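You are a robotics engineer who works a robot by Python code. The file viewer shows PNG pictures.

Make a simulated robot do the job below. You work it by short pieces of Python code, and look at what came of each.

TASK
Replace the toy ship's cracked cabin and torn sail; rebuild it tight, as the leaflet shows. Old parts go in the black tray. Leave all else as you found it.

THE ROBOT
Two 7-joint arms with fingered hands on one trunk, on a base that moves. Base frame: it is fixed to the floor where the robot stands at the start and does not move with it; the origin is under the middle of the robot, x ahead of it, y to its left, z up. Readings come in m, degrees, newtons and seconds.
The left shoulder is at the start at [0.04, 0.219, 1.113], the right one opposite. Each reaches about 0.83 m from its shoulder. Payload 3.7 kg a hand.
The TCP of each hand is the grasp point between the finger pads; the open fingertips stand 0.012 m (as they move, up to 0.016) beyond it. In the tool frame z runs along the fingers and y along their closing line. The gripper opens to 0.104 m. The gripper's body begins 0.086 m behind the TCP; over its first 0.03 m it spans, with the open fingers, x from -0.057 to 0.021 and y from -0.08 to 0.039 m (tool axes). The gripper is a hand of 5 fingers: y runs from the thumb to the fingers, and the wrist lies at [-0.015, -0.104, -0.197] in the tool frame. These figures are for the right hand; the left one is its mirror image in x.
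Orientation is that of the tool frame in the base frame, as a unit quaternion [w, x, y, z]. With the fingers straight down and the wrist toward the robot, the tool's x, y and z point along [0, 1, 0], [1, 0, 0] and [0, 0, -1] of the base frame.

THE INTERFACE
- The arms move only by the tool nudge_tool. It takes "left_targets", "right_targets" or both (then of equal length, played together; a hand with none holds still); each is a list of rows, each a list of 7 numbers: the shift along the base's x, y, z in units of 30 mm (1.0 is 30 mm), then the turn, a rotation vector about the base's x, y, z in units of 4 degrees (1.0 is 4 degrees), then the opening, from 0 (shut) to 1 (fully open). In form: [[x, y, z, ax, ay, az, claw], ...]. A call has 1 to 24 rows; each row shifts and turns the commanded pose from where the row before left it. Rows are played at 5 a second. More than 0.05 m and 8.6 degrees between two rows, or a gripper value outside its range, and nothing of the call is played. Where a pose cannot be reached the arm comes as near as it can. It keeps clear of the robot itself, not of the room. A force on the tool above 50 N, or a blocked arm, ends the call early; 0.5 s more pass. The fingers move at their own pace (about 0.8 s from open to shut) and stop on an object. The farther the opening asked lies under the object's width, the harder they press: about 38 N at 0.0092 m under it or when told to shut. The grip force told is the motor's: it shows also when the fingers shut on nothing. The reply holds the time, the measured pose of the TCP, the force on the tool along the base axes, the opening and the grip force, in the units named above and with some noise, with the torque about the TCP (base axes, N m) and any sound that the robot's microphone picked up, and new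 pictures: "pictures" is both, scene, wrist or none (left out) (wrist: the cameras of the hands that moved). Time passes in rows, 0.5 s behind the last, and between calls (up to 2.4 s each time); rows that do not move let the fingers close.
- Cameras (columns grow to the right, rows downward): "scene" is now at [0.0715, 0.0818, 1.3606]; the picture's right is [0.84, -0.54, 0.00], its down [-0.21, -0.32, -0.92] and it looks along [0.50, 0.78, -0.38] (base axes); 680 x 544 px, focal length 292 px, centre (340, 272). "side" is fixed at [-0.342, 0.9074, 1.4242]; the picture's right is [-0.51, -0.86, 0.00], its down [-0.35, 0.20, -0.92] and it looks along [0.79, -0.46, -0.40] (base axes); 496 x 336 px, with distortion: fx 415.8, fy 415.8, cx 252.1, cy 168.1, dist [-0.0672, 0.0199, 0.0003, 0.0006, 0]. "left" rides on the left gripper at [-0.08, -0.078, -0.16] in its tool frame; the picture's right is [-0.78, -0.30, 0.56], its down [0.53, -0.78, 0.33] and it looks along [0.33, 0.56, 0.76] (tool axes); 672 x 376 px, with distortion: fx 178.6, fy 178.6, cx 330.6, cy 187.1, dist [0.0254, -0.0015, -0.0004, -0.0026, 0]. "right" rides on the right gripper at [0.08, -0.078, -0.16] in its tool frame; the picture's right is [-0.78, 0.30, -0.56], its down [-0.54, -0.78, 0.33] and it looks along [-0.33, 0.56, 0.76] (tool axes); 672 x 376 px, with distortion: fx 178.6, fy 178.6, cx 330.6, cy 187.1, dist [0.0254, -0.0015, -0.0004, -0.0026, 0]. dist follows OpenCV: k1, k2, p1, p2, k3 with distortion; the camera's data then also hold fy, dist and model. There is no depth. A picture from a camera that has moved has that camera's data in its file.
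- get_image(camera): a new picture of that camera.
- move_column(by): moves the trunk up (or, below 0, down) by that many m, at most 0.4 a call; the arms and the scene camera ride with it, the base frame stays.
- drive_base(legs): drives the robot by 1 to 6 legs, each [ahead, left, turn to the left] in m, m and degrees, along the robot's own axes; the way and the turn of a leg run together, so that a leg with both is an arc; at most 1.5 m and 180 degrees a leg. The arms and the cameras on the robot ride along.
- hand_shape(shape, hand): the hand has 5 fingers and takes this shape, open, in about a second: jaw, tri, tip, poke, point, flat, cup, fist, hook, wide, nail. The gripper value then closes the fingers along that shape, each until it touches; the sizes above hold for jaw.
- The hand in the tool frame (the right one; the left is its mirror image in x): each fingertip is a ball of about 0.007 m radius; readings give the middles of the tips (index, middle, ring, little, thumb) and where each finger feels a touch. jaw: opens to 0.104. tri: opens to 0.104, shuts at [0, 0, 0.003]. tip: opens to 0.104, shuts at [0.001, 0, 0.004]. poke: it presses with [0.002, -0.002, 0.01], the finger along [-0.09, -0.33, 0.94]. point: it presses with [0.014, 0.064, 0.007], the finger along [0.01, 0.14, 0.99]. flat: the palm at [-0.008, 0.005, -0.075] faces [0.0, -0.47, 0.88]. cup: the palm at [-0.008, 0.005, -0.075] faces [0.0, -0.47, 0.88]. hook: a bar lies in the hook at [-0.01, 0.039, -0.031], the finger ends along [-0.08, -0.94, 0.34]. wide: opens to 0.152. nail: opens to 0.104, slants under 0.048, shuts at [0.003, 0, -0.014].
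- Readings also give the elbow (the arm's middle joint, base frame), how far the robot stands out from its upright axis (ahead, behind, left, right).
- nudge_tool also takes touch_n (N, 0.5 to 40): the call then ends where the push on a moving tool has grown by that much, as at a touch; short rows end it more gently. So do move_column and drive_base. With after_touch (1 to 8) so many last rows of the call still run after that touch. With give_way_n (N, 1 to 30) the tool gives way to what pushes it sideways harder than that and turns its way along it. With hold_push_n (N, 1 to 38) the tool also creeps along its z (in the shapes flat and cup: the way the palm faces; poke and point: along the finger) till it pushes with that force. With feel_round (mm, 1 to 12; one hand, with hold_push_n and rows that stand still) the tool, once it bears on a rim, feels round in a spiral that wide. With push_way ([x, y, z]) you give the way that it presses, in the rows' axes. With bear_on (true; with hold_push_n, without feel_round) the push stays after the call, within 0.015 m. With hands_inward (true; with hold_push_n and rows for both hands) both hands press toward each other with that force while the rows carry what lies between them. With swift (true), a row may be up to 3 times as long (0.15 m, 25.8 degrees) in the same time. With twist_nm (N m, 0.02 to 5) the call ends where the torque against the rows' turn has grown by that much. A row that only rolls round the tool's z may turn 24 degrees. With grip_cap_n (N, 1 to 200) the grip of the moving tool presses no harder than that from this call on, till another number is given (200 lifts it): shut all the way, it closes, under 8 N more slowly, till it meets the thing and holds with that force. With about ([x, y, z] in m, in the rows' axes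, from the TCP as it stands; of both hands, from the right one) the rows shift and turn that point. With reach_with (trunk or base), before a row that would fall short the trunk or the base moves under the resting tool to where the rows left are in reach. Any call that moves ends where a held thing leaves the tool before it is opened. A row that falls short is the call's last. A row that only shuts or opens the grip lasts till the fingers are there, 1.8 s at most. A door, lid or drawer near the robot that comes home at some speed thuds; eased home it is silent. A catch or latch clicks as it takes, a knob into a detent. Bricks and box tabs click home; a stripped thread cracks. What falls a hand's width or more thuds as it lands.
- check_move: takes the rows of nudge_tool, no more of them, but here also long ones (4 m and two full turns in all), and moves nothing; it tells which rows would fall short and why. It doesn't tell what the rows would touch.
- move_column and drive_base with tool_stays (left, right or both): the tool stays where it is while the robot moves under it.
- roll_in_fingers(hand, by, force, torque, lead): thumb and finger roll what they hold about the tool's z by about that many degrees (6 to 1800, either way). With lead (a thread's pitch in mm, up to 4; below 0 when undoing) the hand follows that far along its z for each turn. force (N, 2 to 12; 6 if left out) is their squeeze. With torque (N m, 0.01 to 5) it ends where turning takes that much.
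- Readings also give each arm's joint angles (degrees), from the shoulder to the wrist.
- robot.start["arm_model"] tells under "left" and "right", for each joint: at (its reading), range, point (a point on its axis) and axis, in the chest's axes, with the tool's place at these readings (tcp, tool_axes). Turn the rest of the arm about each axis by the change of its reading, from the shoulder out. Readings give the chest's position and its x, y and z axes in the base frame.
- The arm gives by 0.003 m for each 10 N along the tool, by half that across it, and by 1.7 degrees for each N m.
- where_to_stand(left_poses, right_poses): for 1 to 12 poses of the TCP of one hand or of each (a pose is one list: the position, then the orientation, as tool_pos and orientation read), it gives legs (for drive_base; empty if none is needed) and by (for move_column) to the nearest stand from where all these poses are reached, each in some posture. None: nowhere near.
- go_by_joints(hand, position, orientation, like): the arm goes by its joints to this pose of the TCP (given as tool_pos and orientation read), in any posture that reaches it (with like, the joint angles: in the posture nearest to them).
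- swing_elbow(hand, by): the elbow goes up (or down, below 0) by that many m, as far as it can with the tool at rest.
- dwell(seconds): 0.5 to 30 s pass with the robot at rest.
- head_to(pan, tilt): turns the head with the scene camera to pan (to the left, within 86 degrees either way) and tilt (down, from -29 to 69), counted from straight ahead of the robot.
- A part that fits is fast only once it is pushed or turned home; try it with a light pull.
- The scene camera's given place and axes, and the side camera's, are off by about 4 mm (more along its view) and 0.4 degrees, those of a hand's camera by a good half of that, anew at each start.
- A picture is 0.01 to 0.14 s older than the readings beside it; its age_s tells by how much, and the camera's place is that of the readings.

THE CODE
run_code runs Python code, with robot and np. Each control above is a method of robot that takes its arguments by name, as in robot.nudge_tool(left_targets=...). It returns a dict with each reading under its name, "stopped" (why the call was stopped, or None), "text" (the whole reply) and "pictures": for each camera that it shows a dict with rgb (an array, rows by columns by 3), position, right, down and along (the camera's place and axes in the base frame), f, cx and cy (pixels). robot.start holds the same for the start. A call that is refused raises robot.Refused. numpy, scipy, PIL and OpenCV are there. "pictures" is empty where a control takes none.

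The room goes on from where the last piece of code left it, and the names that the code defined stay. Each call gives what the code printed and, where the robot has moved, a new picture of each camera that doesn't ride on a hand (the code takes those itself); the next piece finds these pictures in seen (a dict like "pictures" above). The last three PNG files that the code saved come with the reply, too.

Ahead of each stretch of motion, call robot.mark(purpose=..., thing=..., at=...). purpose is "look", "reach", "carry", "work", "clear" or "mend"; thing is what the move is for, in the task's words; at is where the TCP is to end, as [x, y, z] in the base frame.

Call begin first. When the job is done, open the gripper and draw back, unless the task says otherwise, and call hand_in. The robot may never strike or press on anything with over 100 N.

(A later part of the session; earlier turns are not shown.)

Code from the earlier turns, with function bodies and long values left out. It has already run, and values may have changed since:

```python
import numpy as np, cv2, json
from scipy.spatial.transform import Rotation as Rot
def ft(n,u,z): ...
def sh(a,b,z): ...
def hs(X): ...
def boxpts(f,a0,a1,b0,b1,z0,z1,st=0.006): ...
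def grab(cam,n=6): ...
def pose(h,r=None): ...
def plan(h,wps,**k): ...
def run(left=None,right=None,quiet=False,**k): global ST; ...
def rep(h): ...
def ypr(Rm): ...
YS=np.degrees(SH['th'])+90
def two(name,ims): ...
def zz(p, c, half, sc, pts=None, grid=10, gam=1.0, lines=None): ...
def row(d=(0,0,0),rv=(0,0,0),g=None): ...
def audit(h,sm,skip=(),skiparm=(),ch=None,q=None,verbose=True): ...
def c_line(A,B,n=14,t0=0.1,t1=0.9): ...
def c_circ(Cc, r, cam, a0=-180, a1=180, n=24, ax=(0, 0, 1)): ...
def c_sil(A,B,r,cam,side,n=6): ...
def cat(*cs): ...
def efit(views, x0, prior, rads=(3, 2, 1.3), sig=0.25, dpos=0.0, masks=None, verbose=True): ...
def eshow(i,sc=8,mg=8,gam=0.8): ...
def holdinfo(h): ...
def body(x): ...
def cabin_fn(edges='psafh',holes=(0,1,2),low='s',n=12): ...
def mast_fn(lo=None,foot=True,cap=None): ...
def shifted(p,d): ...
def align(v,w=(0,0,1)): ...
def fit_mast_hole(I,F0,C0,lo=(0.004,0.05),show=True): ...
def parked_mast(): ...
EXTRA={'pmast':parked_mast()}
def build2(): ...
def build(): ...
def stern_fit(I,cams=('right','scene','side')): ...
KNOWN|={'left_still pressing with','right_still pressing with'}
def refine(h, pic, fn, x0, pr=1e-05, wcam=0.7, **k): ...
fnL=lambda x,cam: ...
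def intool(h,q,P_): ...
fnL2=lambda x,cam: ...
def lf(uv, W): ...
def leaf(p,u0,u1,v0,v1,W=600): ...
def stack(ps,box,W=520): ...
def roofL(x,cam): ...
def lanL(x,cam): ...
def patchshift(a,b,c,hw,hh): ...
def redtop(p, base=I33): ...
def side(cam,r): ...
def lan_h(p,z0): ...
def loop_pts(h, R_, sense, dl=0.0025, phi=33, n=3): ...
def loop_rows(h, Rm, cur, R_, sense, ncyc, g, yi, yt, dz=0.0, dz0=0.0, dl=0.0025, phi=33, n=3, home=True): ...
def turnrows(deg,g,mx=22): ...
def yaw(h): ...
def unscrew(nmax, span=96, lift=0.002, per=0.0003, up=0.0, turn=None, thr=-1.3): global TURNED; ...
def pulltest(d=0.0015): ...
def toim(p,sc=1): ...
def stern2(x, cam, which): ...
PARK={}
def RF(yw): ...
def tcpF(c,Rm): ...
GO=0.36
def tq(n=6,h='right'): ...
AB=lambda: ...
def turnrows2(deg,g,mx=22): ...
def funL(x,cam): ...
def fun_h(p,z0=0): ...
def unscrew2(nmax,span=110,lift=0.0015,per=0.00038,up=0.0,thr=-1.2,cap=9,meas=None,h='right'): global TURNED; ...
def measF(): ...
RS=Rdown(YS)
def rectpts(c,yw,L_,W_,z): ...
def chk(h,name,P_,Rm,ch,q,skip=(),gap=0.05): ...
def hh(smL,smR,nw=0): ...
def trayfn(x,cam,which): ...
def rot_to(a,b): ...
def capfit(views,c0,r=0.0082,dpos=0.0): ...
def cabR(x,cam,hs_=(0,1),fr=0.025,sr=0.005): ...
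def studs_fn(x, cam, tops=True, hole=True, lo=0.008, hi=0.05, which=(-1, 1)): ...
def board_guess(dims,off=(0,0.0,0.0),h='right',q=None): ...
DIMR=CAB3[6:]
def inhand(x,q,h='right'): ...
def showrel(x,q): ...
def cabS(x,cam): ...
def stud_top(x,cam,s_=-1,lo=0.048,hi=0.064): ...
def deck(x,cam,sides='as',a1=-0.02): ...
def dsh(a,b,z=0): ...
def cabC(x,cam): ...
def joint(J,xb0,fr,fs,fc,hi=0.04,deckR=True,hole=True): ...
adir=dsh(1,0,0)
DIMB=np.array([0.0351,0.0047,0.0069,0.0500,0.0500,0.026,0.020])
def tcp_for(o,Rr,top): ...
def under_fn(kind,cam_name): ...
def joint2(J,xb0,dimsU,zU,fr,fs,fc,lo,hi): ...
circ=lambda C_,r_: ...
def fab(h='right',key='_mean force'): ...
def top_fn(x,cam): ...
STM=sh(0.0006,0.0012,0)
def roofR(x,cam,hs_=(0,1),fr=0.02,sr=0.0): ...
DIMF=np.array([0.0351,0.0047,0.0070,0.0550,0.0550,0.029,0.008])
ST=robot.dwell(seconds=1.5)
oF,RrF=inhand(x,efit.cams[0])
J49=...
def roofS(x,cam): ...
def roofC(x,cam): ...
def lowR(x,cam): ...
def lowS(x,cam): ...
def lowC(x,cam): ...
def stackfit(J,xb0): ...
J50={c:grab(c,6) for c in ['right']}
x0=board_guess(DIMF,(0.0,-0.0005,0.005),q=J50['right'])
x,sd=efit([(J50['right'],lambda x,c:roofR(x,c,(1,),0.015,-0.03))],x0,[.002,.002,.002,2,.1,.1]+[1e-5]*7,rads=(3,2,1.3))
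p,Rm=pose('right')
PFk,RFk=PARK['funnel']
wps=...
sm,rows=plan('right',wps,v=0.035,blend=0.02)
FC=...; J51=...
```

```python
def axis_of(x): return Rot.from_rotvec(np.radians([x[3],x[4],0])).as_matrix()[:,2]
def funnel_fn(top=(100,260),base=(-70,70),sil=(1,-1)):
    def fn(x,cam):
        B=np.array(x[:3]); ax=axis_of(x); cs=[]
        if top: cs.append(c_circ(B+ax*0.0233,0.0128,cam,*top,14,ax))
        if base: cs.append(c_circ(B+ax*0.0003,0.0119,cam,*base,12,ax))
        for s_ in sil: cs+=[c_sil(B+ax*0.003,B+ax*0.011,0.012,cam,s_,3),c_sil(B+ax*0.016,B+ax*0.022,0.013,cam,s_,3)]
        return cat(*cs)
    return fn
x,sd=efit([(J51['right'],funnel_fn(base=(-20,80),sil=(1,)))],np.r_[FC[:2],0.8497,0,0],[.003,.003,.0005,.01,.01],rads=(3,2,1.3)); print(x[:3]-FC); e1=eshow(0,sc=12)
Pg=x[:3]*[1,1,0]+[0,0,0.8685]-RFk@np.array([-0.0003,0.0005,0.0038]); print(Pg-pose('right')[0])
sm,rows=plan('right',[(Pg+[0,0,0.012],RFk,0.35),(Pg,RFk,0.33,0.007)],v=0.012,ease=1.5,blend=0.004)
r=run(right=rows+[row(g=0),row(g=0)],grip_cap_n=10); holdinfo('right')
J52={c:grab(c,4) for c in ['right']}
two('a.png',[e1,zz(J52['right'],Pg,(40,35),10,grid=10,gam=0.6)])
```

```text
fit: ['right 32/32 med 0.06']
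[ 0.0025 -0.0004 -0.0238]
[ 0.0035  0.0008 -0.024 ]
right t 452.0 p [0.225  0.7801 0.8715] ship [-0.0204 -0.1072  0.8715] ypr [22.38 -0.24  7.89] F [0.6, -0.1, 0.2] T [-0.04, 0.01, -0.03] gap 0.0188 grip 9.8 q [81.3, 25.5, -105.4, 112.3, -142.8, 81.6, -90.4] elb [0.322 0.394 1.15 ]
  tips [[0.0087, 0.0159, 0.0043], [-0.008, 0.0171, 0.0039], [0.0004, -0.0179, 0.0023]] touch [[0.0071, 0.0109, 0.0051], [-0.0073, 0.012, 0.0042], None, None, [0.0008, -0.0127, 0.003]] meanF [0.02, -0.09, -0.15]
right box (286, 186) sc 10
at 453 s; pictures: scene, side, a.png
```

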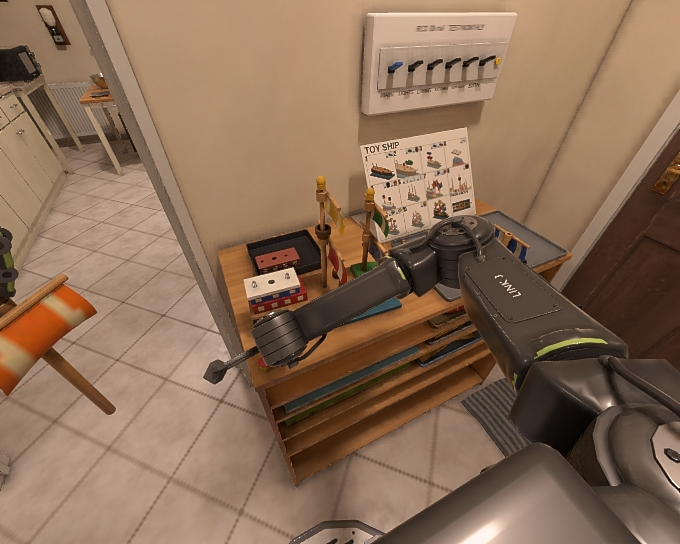

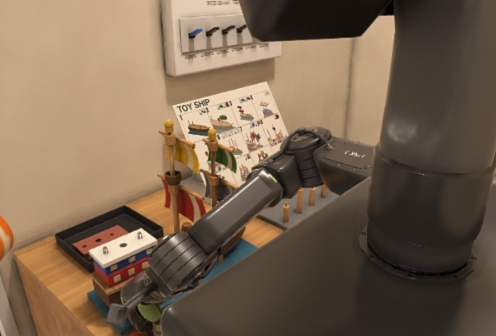

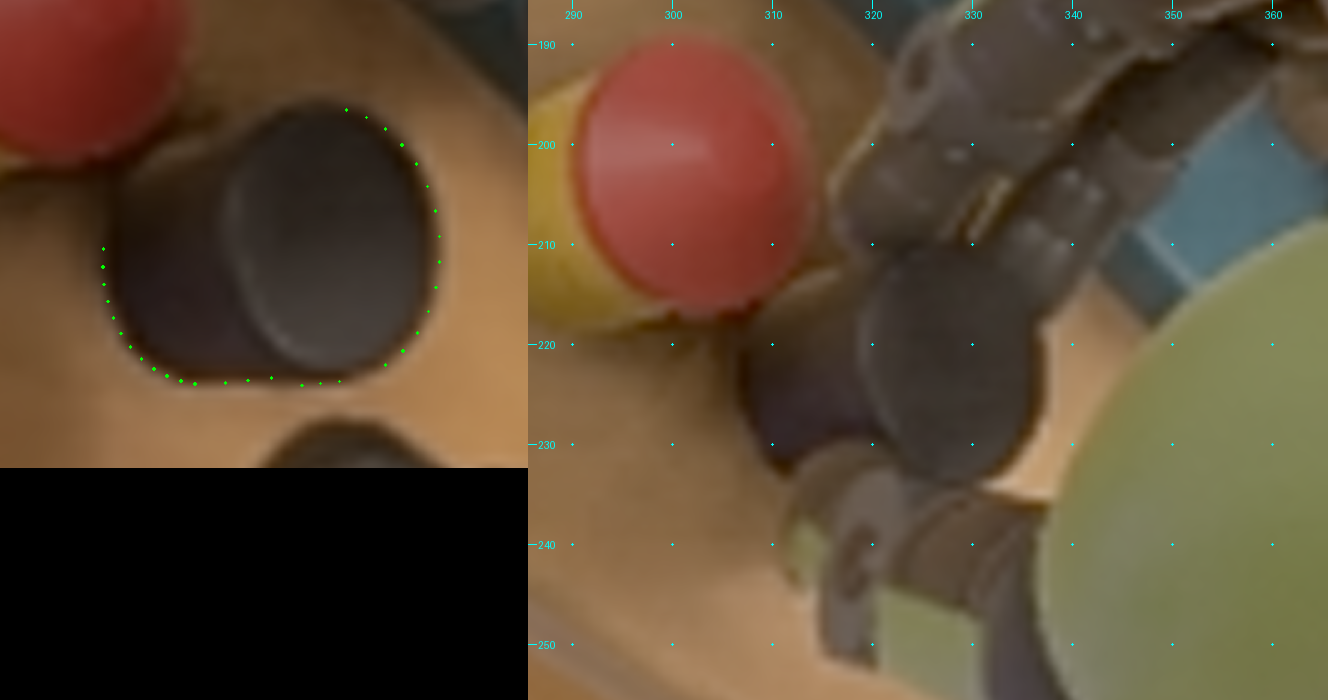

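```python
p,Rm=pose('right')
x,sd=efit([(J52['right'],funnel_fn(top=(120,215),base=(-70,20),sil=(-1,)))],np.r_[p[:2]+(Rm@np.array([0,0,0.0035]))[:2],0.8497,0,0],[.002,.002,.0005,.01,.01],rads=(3,2,1.3))
oN=intool('right',efit.cams[0],x[:3]); print('funnel base in tool',oN*1000); e1=eshow(0,sc=12)
STM=sh(0.0003,0.0008,0); SF=STM+dsh(0.035,0,0.996); SA=STM+dsh(-0.035,0,0.996)
Rt=Rot.from_euler('z',35-ypr(Rm)[0],degrees=True).as_matrix()@Rm; Pt=SF+[0,0,0.004]-Rt@oN
EXTRA.pop('pfunnel'); OB=build2()
wps=[(p+[0,0,0.04],Rm,0,0.02),(ft(0.455,0.665,1.0),Rm,0),(ft(0.50,0.635,1.034),Rt,0),(Pt+[0,0,0.01],Rt,0,0.025),(Pt,Rt,0,0.008)]
sm,rows=plan('right',wps,v=0.033,blend=0.018)
if audit('right',[(a,b,0.25) for a,b,_ in sm][1:],skip=('table',)):
    robot.mark(purpose='carry',thing='funnel',at=[float(x) for x in Pt-[0,0,0.013]])
    r=run(right=rows); holdinfo('right')
    J53={c:grab(c,8) for c in ['right','side','scene','left']}
    two('a.png',[zz(J53['right'],SF,(50,45),7,grid=10,gam=0.7),zz(J53['side'],SF,(30,30),10,grid=10,gam=0.7),zz(J53['scene'],SF,(25,25),12,grid=10,gam=0.7)])
    two('b.png',[e1,zz(J53['left'],SF,(25,25),12,grid=10,gam=0.7)])
```

```text
fit: ['right 16/32 med 0.29']
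funnel base in tool [ 0.807   0.3492 21.0895]
right 13 rows; hand (0.011, 'index', 'plantern', 0) arm (0.038, 'fore2', 'main', 12) ikerr 0.0000 q [  96   36  -93  100 -118   70 -131] margin [72 48 43 26 23 26 41] elbow [0.3  0.34 1.22]
right t 455.8 p [0.3424 0.7527 1.0199] ship [0.0345 0.0001 1.0199] ypr [34.69 -0.31  7.8 ] F [-0.1, 0.9, -0.9] T [-0.04, 0.04, 0.03] gap 0.0187 grip 10.4 q [95.4, 36.3, -93.0, 99.8, -118.3, 69.6, -130.6] elb [0.299 0.344 1.221]
  tips [[0.0087, 0.0159, 0.0043], [-0.008, 0.0171, 0.0039], [0.0004, -0.0179, 0.0023]] touch [[0.0072, 0.0108, 0.0049], [-0.0079, 0.0121, 0.0036], None, None, [-0.0003, -0.0132, 0.0026]] meanF None
right box (262, 180) sc 7
side box (108, 202) sc 10
scene box (261, 248) sc 12
left box (350, 93) sc 12
at 456 s; pictures: scene, side, a.png, b.png
```

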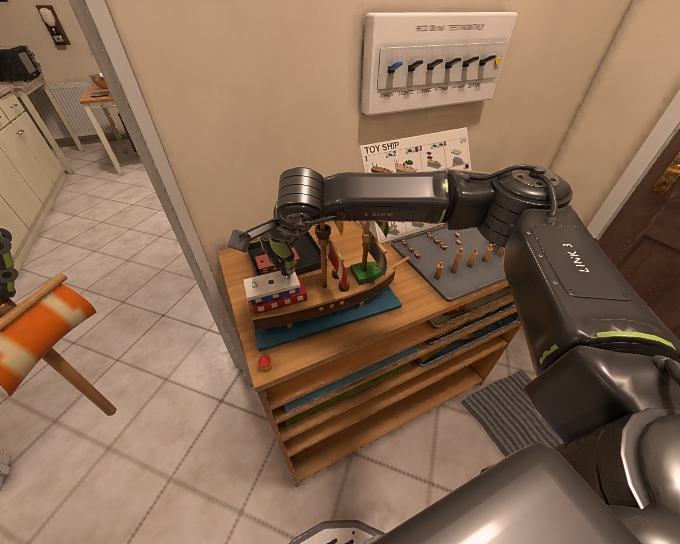

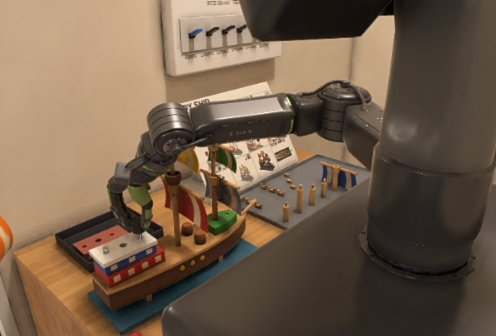

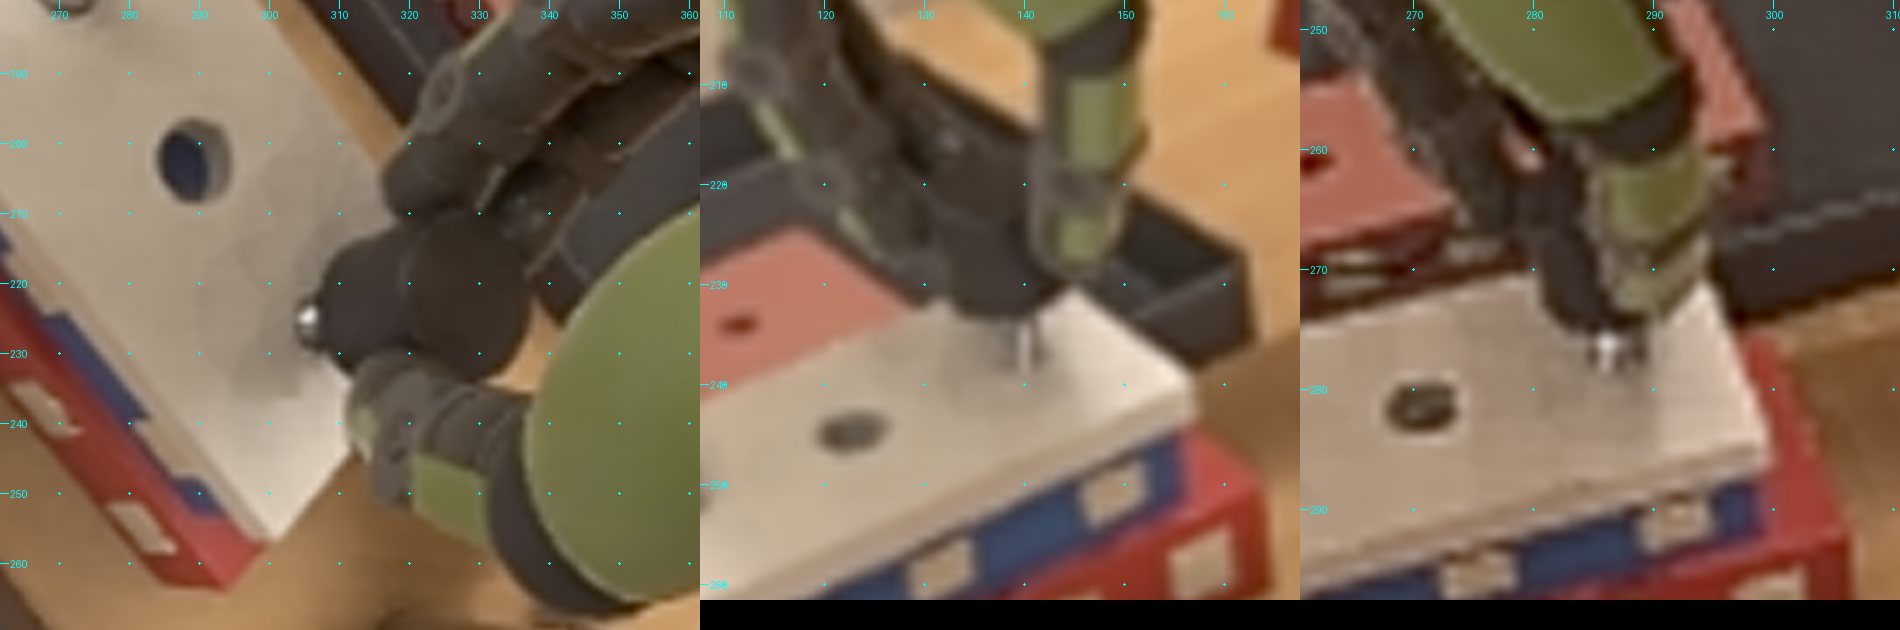

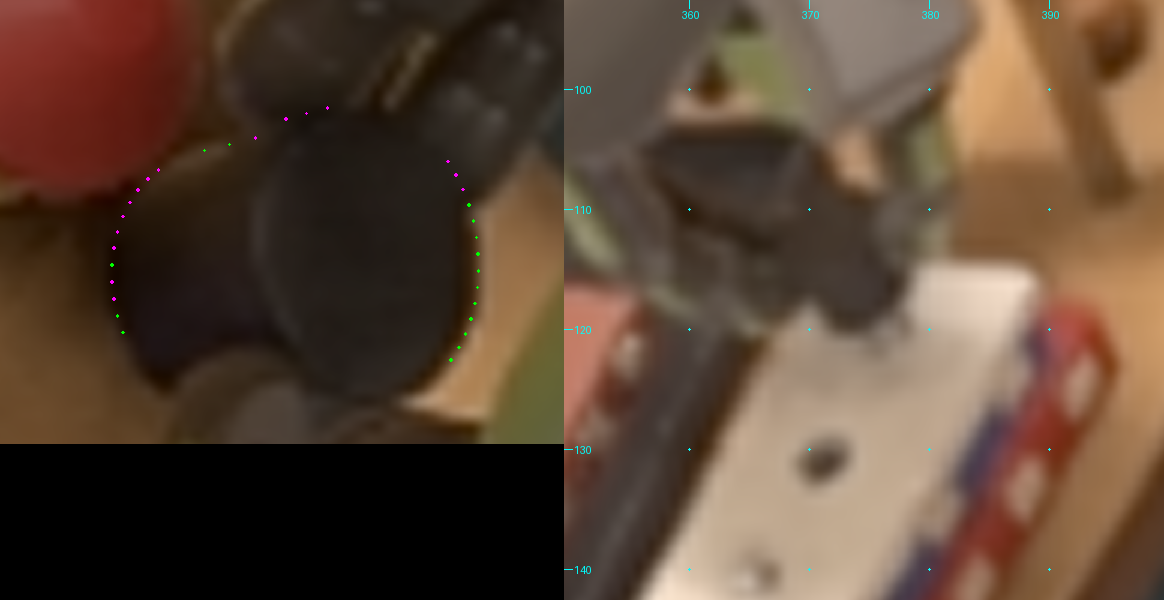

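```python
def roof_any(x,cam,parts):
    T,Rm=body(x); sp,r1,r2,la,lf,hw,ht=x[6:13]; cs=[]
    D={'h':lambda:c_circ(T(0,0,0),r2,cam,n=14),'s':lambda:c_line(T(-0.04,-hw,-ht),T(0.05,-hw,-ht),14),'f':lambda:c_line(T(lf,-hw,0),T(lf,-0.008,0),5),'F':lambda:c_line(T(lf,-hw,0),T(lf,hw,0),8),
       'p':lambda:c_line(T(-0.04,hw,0),T(0.0,hw,0),8),'P':lambda:c_line(T(0.0,hw,0),T(0.05,hw,0),8),'a':lambda:c_line(T(-la,-hw,0),T(-la,hw,0),8),'A':lambda:c_line(T(-la,-hw,-ht),T(-la,hw,-ht),8),
       'k':lambda:c_circ(T(sp,0,0),r1,cam,-80,80,6),'K':lambda:c_circ(T(-sp,0,0),r1,cam,-80,80,6)}
    return cat(*[D[k]() for k in parts])
def nutfit(J,b0,spec,s_=1,tilt=1.0,fn=funnel_fn,dims=None,rads=(3,2,1.3)):
    RO=lambda y: np.r_[y[5:9],0,0,DIMF]
    views=[(J[c],(lambda f_,pr: (lambda y,cam: cat(f_(y[:5],cam),roof_any(RO(y),cam,pr))))(fn(**kw),pr)) for c,kw,pr in spec]
    y,sd=efit(views,np.r_[b0,0,0,STM+[0,0,0.983],YS-90],[.002,.002,.002,tilt,tilt,.002,.002,.001,0.5],rads=rads,dpos=0.001)
    T,_=body(RO(y)); e=hs(y[:3])-hs(T(0.035*s_,0,0)); print('nut base minus roof hole',np.round(e*1000,2),'tilt',np.round(y[3:5],1),'roof',np.round(hs(y[5:8])*1000,1),'yaw %.2f'%(y[8]-YS+90)); return e,y
p,Rm=pose('right')
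specF=[('right',dict(top=(120,215),base=(-85,-15),sil=(-1,)),'hsfpk'),('side',dict(top=None,base=(-80,45),sil=()),'hsFA'),('scene',dict(top=None,base=(-90,-10),sil=(-1,)),'hsfpa'),('left',dict(top=None,base=(-80,80),sil=()),'hsp')]
e,y=nutfit(J53,p+Rm@oN,specF)
two('c.png',[eshow(0),eshow(1),eshow(2)])
```

```text
fit: ['right 65/79 med 0.07', 'side 55/56 med 0.13', 'scene 63/67 med 0.10', 'left 41/48 med 0.18']
nut base minus roof hole [ 0.53  1.18 15.26] tilt [-0.3  0.1] roof [  0.6   0.4 984.7] yaw -0.12
at 456 s; pictures: c.png
```

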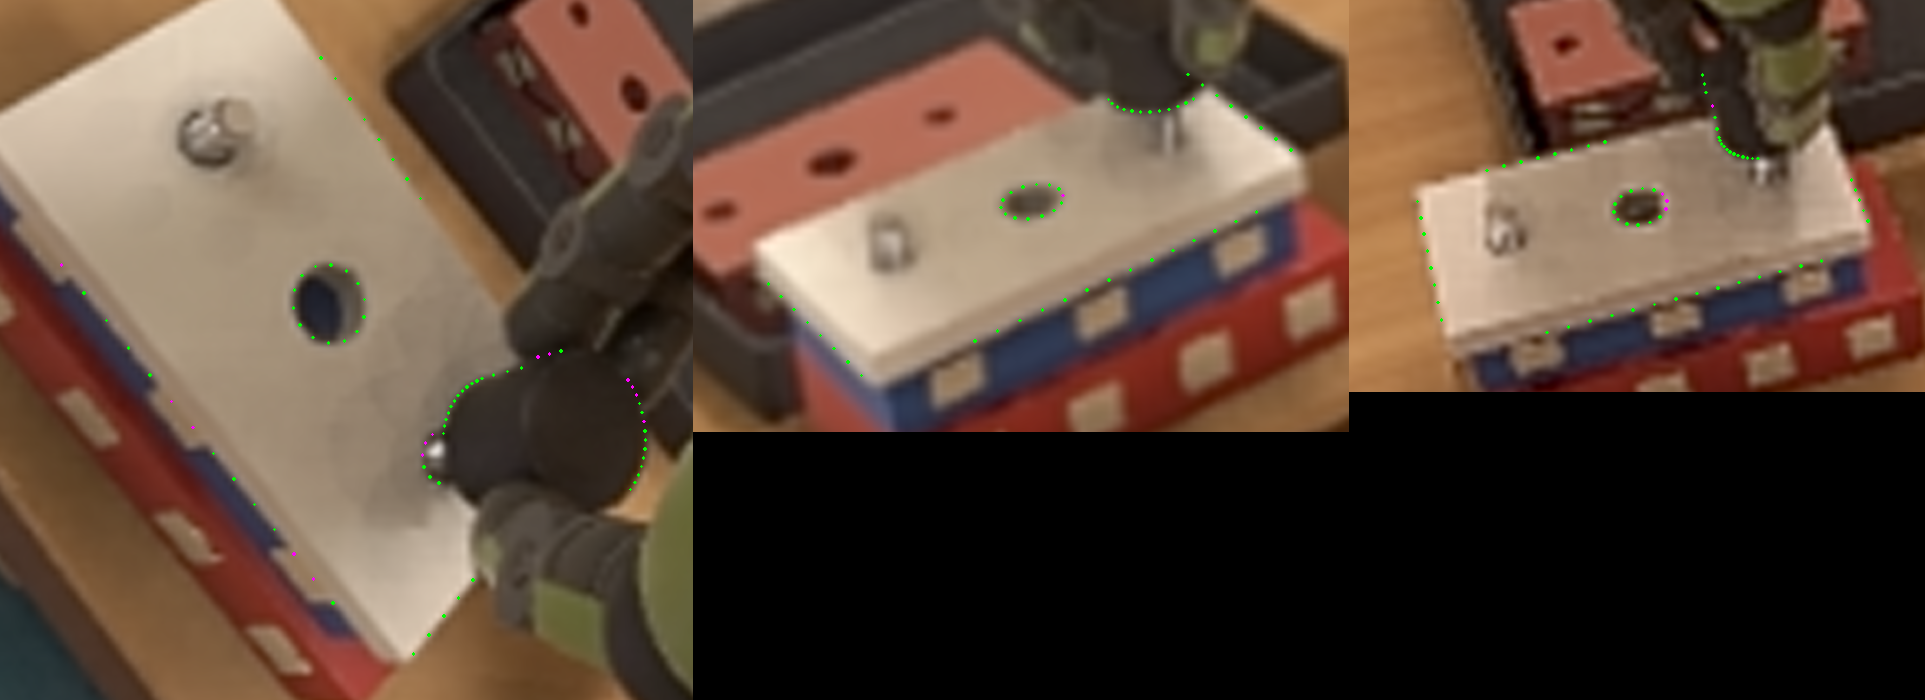

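```python
r=run(right=[row(dsh(-0.0005,-0.0011,-0.001),g=0)]+[row((0,0,-0.0015),g=0)]*10,touch_n=2.5); holdinfo('right'); print(fab())
J54={c:grab(c,6) for c in ['right','side','scene','left']}
p,Rm=pose('right')
specF2=[('right',dict(top=(120,215),base=(-85,10),sil=(-1,)),'hsfp'),('side',dict(top=None,base=(-80,45),sil=()),'hsA'),('scene',dict(top=None,base=(-90,-10),sil=(-1,)),'hspa'),('left',dict(top=None,base=(-80,80),sil=()),'hsp')]
e,y=nutfit(J54,p+Rm@oN,specF2)
two('c.png',[eshow(0),eshow(1),eshow(2)])
```

```text
right t 458.5 p [0.3414 0.7541 1.0096] ship [ 0.0329 -0.0006  1.0096] ypr [34.69 -0.31  7.8 ] F [-0.2, -0.5, 1.5] T [-0.03, -0.02, 0.02] gap 0.0184 grip 10.1 q [94.3, 36.3, -93.5, 100.2, -119.8, 68.9, -129.6] elb [0.3   0.342 1.215]
  STOPPED: stopped in row 10 (right hand): the force on the tool changed by as much as was asked; the commanded pose now lies on the row's line, as far along as the tool got
  extra {'stopped in row 10 (right hand)': "the force on the tool changed by as much as was asked; the commanded pose now lies on the row's line, as far along as the tool got"}
  tips [[0.0087, 0.0159, 0.0043], [-0.0077, 0.016, 0.0039], [0.0011, -0.0179, 0.0034]] touch [[0.0072, 0.0105, 0.0052], [-0.0063, 0.0129, 0.0045], None, None, [-0.0002, -0.0123, 0.0031]] meanF None
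[ 0.44 -0.31  1.5 ]
fit: ['right 65/73 med 0.07', 'side 46/48 med 0.11', 'scene 58/62 med 0.11', 'left 42/48 med 0.20']
nut base minus roof hole [-0.3  -0.34  4.56] tilt [-0.2 -0. ] roof [  0.6   0.3 984.4] yaw -0.02
at 458 s; pictures: scene, side, c.png
```

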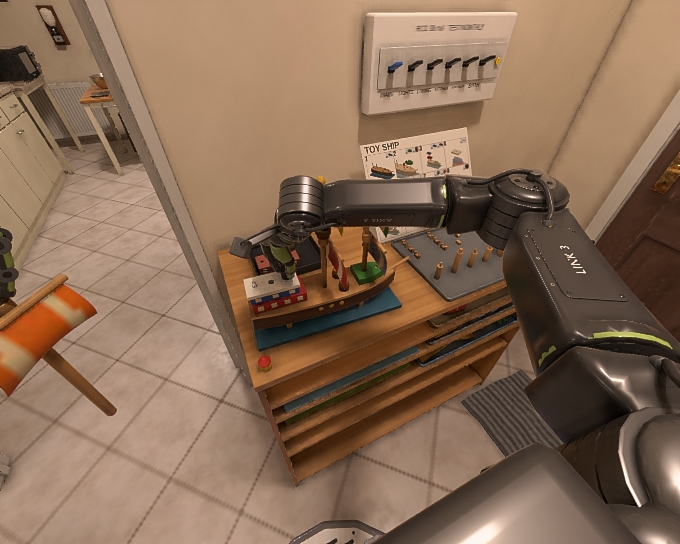

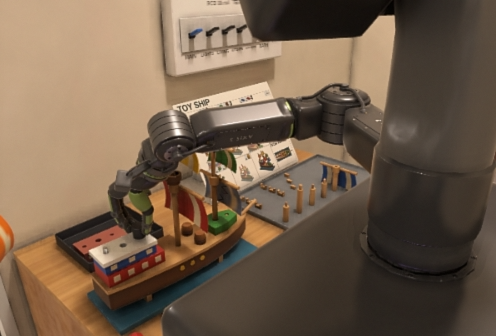

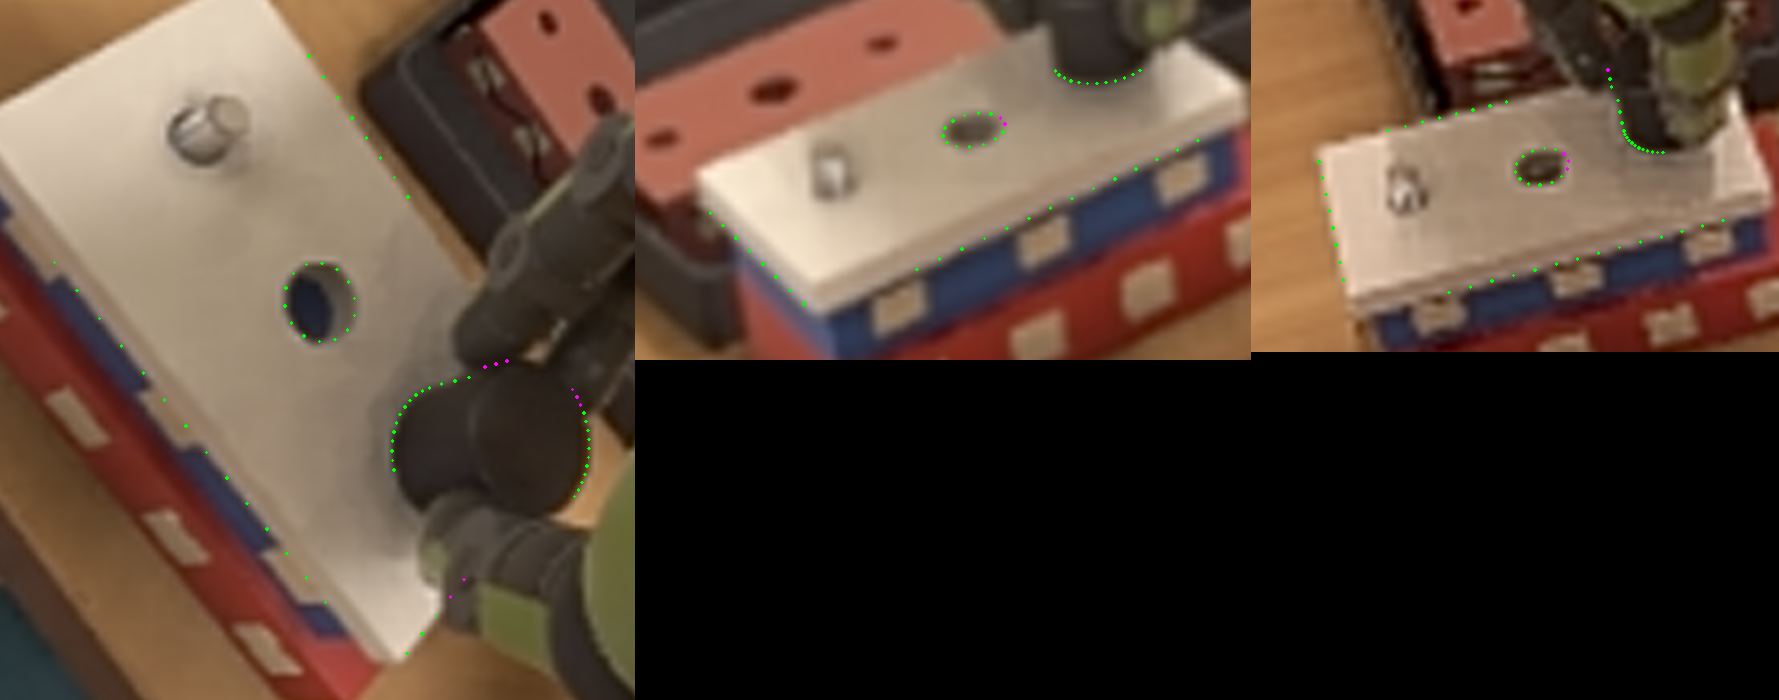

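```python
import inspect
J={c:grab(c,4) for c in('scene','side','left','right')}
toim(J['right'],2).save('a.png'); toim(J['scene'],2).save('b.png'); toim(J['side'],2).save('c.png')
print(ST['text'])
```

```text
clock: 458.5
left_tool_pos: [0.0768, 0.975, 1.2401]
left_orientation: [-0.001, 0.82, 0.573, 0.0]
left_wrist_force: [0.0, 0.1, -0.2]
left_ft_torque: [-0.01, 0.02, -0.02]
left_finger_gap: 0.0063
left_grip_force: 6.4
left_shape: tri
left_fingertips: [[-0.0078, 0.0081, 0.0027], [0.0095, 0.009, 0.0028], [0.0254, -0.004, -0.0657], [0.0364, -0.0052, -0.07], [-0.0003, -0.0105, 0.0029]]
left_touch: [[-0.0063, 0.005, 0.0026], [0.0056, 0.0057, 0.0037], -, -, [0.0004, -0.0068, 0.003]]
left_joint angles: [122.8, 59.2, -77.1, 117.6, 108.3, -84.0, 28.7]
left_elbow: [-0.1897, 1.2186, 1.2953]
right_tool_pos: [0.3414, 0.7541, 1.0096]
right_orientation: [0.059, 0.463, 0.884, -0.034]
right_wrist_force: [-0.2, -0.5, 1.5]
right_ft_torque: [-0.03, -0.02, 0.02]
right_finger_gap: 0.0184
right_grip_force: 10.1
right_shape: tri
right_fingertips: [[0.0087, 0.0159, 0.0043], [-0.0077, 0.016, 0.0039], [-0.0257, -0.0046, -0.065], [-0.0366, -0.0061, -0.0702], [0.0011, -0.0179, 0.0034]]
right_touch: [[0.0072, 0.0105, 0.0052], [-0.0063, 0.0129, 0.0045], -, -, [-0.0002, -0.0123, 0.0031]]
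right_joint angles: [94.3, 36.3, -93.5, 100.2, -119.8, 68.9, -129.6]
right_elbow: [0.18, 0.4172, 1.2152]
right joints allow a turn about the tool's z of: [140.0, -20.0]
trunk travel left (down, up): [-0.435, 0.037]
robot x, y, heading: [-0.2306, 0.7006, 16.9]
stands out: [0.616, 0.319, 0.552, 0.455]
chest position: [-0.2255, 0.7022, 1.1951]
chest axes: [[0.9561, 0.293, -0.0022], [-0.293, 0.9561, -0.0005], [0.0019, 0.0011, 1.0]]
head pan, tilt: [-24.1, 42.0]
stopped in row 10 (right hand): the force on the tool changed by as much as was asked; the commanded pose now lies on the row's line, as far along as the tool got
at 458 s; pictures: a.png, b.png, c.png
```

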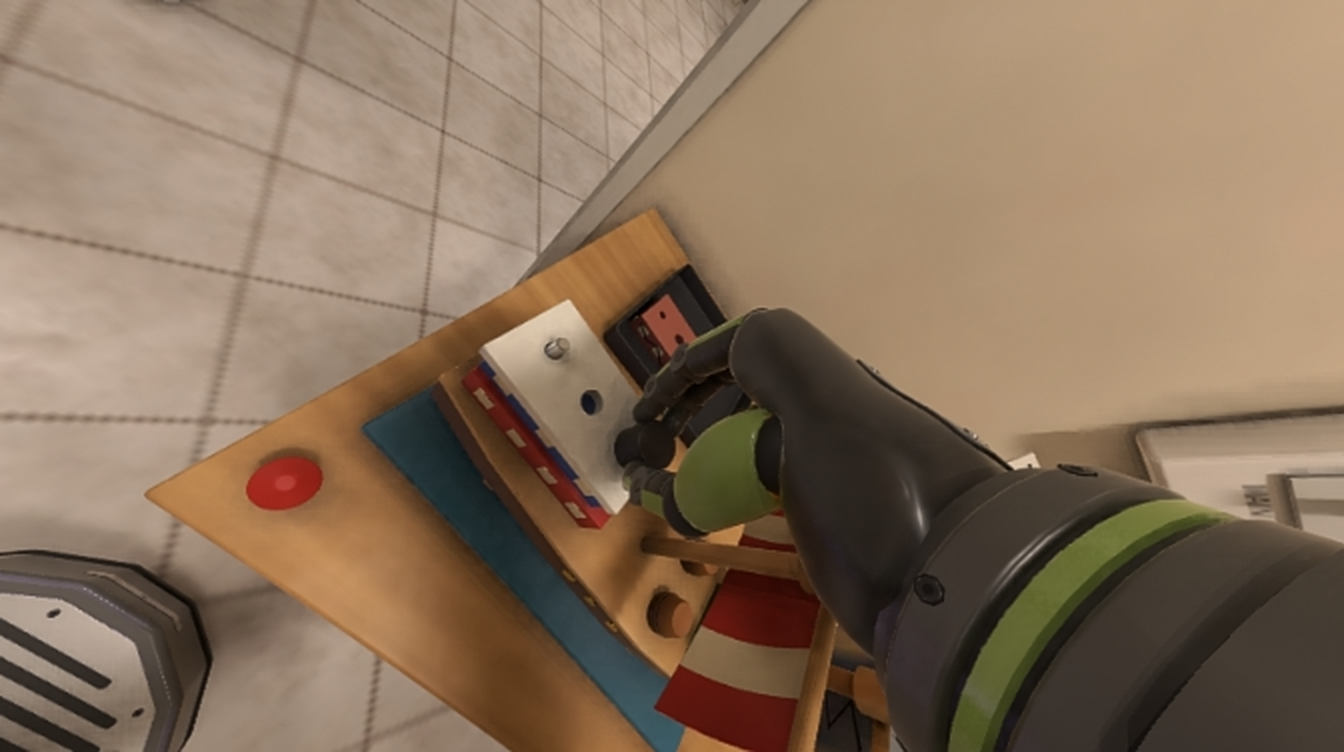

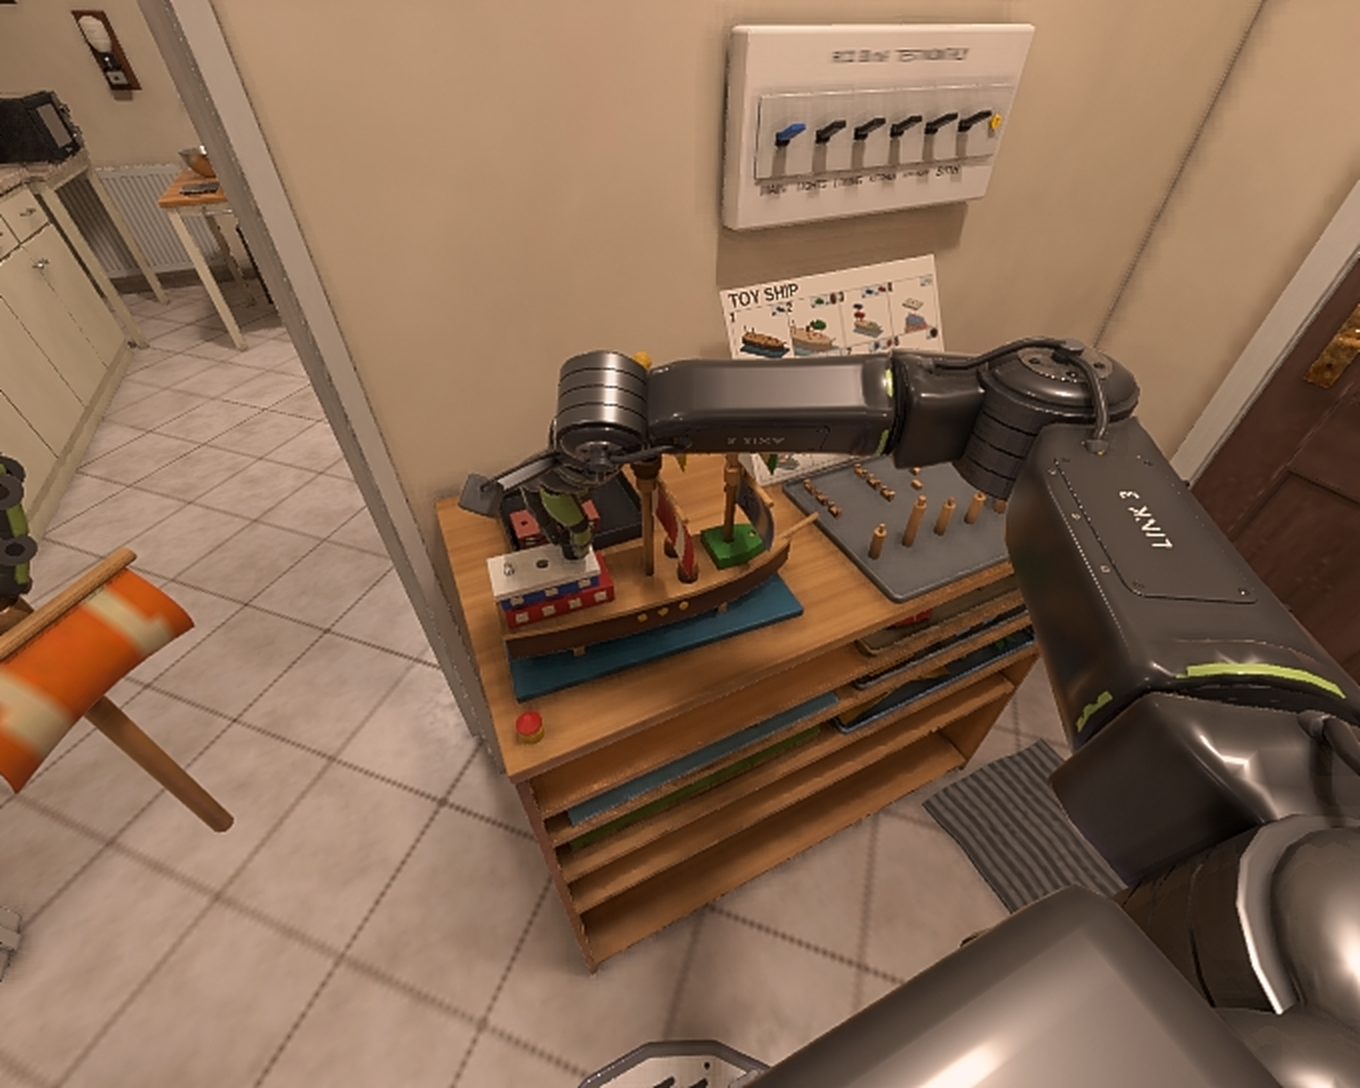

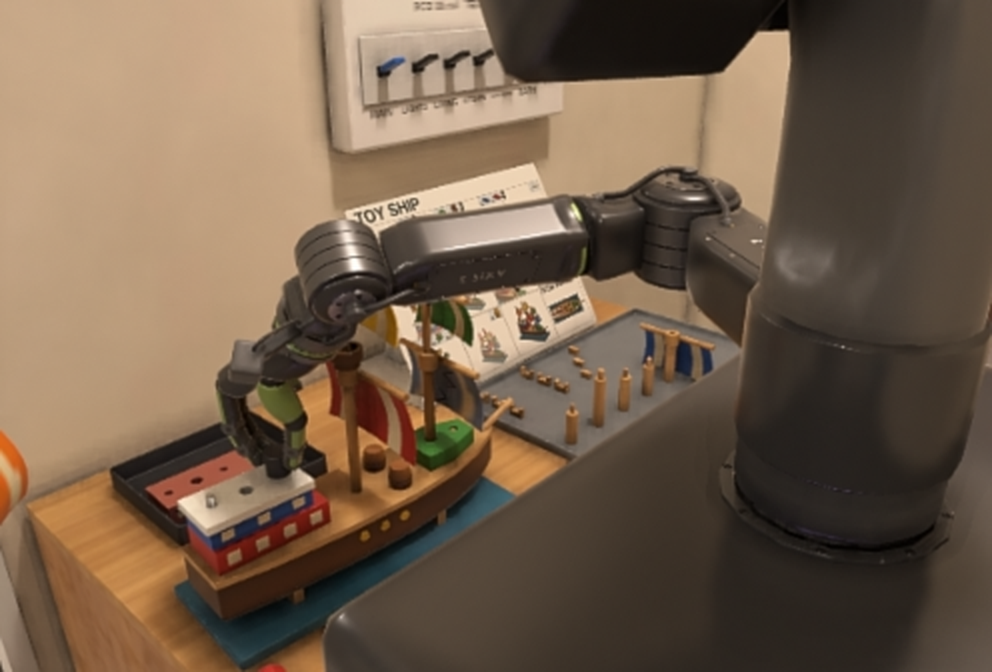

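```python
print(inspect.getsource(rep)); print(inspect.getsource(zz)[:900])
p,Rm=pose('right'); print(hs(p+Rm@oN))
oAX=np.array([-0.0013,0.0004,0.004])
ABN=lambda: [float(x) for x in pose('right')[1]@oAX]
def strokerows(span,dz,g=0,mx=22):
    rs=turnrows(span,g,mx); tot=sum(r[5] for r in rs)
    for r in rs: r[2]=float(dz/0.03*r[5]/tot)
    return rs
robot.mark(purpose='work',thing='funnel',at=[float(x) for x in p-[0,0,0.004]])
r=run(right=strokerows(-110,-0.0007,0,15),swift=True,about=ABN(),grip_cap_n=8,twist_nm=0.15); holdinfo('right'); print(ST['right_ft_torque'],fab('right'))
print({k:v for k,v in r.items() if k not in KNOWN})
```

```text
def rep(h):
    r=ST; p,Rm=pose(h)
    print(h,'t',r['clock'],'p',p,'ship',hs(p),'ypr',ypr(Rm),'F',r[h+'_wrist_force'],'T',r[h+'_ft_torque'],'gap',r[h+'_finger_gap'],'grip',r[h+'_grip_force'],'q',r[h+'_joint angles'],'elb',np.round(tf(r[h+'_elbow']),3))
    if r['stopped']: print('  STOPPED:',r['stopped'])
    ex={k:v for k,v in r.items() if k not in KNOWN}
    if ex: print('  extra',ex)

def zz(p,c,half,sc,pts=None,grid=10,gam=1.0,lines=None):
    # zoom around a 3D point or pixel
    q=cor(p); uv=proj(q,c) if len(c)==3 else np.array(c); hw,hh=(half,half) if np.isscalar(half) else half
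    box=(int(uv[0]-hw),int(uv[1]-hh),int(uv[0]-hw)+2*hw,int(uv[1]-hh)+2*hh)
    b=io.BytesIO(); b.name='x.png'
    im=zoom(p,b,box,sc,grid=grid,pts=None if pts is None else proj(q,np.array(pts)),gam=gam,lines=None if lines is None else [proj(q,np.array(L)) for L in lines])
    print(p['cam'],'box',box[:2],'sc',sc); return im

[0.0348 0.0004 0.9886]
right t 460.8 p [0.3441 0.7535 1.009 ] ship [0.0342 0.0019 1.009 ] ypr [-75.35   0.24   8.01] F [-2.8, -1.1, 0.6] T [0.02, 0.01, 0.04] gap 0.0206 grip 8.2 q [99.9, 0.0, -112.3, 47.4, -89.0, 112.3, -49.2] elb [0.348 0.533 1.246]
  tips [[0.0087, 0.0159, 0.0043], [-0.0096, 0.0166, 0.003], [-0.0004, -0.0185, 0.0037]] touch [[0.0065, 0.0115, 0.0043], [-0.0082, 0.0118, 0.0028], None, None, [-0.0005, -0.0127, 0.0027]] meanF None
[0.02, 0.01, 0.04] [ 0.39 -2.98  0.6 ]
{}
at 461 s; pictures: scene, side
```

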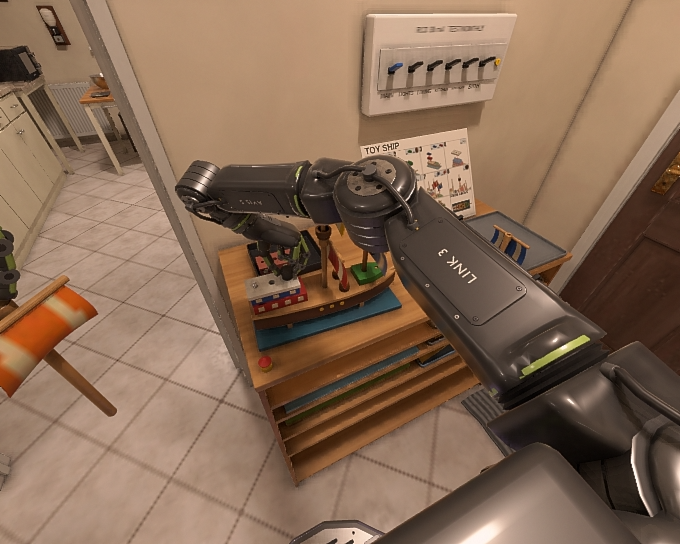

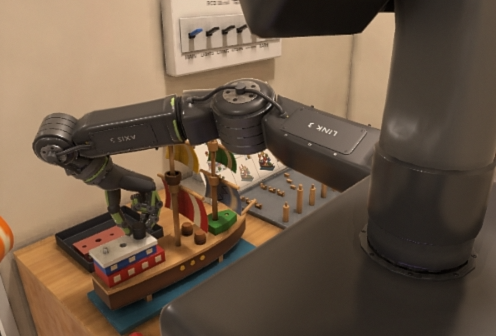

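```python
J={c:grab(c,4) for c in('scene','side','left','right')}
cF=sh(0.035,0,0.995)
ims=[zz(J['side'],cF,(30,25),8,grid=0),zz(J['scene'],cF,(30,25),8,grid=0)]
two('a.png',ims)
r=run(right=[row(g=GO)]+turnrows(110,GO)+[row(g=0),row(g=0)],swift=True,about=ABN(),grip_cap_n=7); holdinfo('right')
J={c:grab(c,4) for c in('scene','side','left','right')}
p,Rm=pose('right'); e,y=nutfit(J,sh(0.0353,0.0008,0.987),specF2)
two('b.png',[zz(J['side'],cF,(30,25),8,grid=0),zz(J['scene'],cF,(30,25),8,grid=0),zz(J['right'],cF,(30,25),8,grid=0,gam=0.7)])
```

```text
side box (108, 208) sc 8
scene box (256, 249) sc 8
right t 464.9 p [0.3419 0.7541 1.0089] ship [ 0.0331 -0.0001  1.0089] ypr [34.82  0.04  8.  ] F [0.4, 0.7, 0.9] T [-0.02, 0.0, -0.02] gap 0.0195 grip 4.5 q [108.5, 33.4, -113.4, 100.2, -113.3, 56.7, -122.9] elb [0.293 0.353 1.28 ]
  tips [[0.0087, 0.0159, 0.0043], [-0.0081, 0.0158, 0.0042], [0.0, -0.0201, 0.0038]] touch [[0.0068, 0.0105, 0.0052], [-0.006, 0.0111, 0.0042], None, None, [0.0, -0.0136, 0.0032]] meanF [0.82, 0.25, 0.32]
fit: ['right 64/73 med 0.09', 'side 46/48 med 0.11', 'scene 59/62 med 0.10', 'left 42/48 med 0.18']
nut base minus roof hole [-0.23 -0.14  3.98] tilt [-0.1 -0.1] roof [  0.1   0.5 984.4] yaw -0.15
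side box (108, 208) sc 8
scene box (256, 249) sc 8
right box (289, 199) sc 8
at 465 s; pictures: scene, side, a.png, b.png
```

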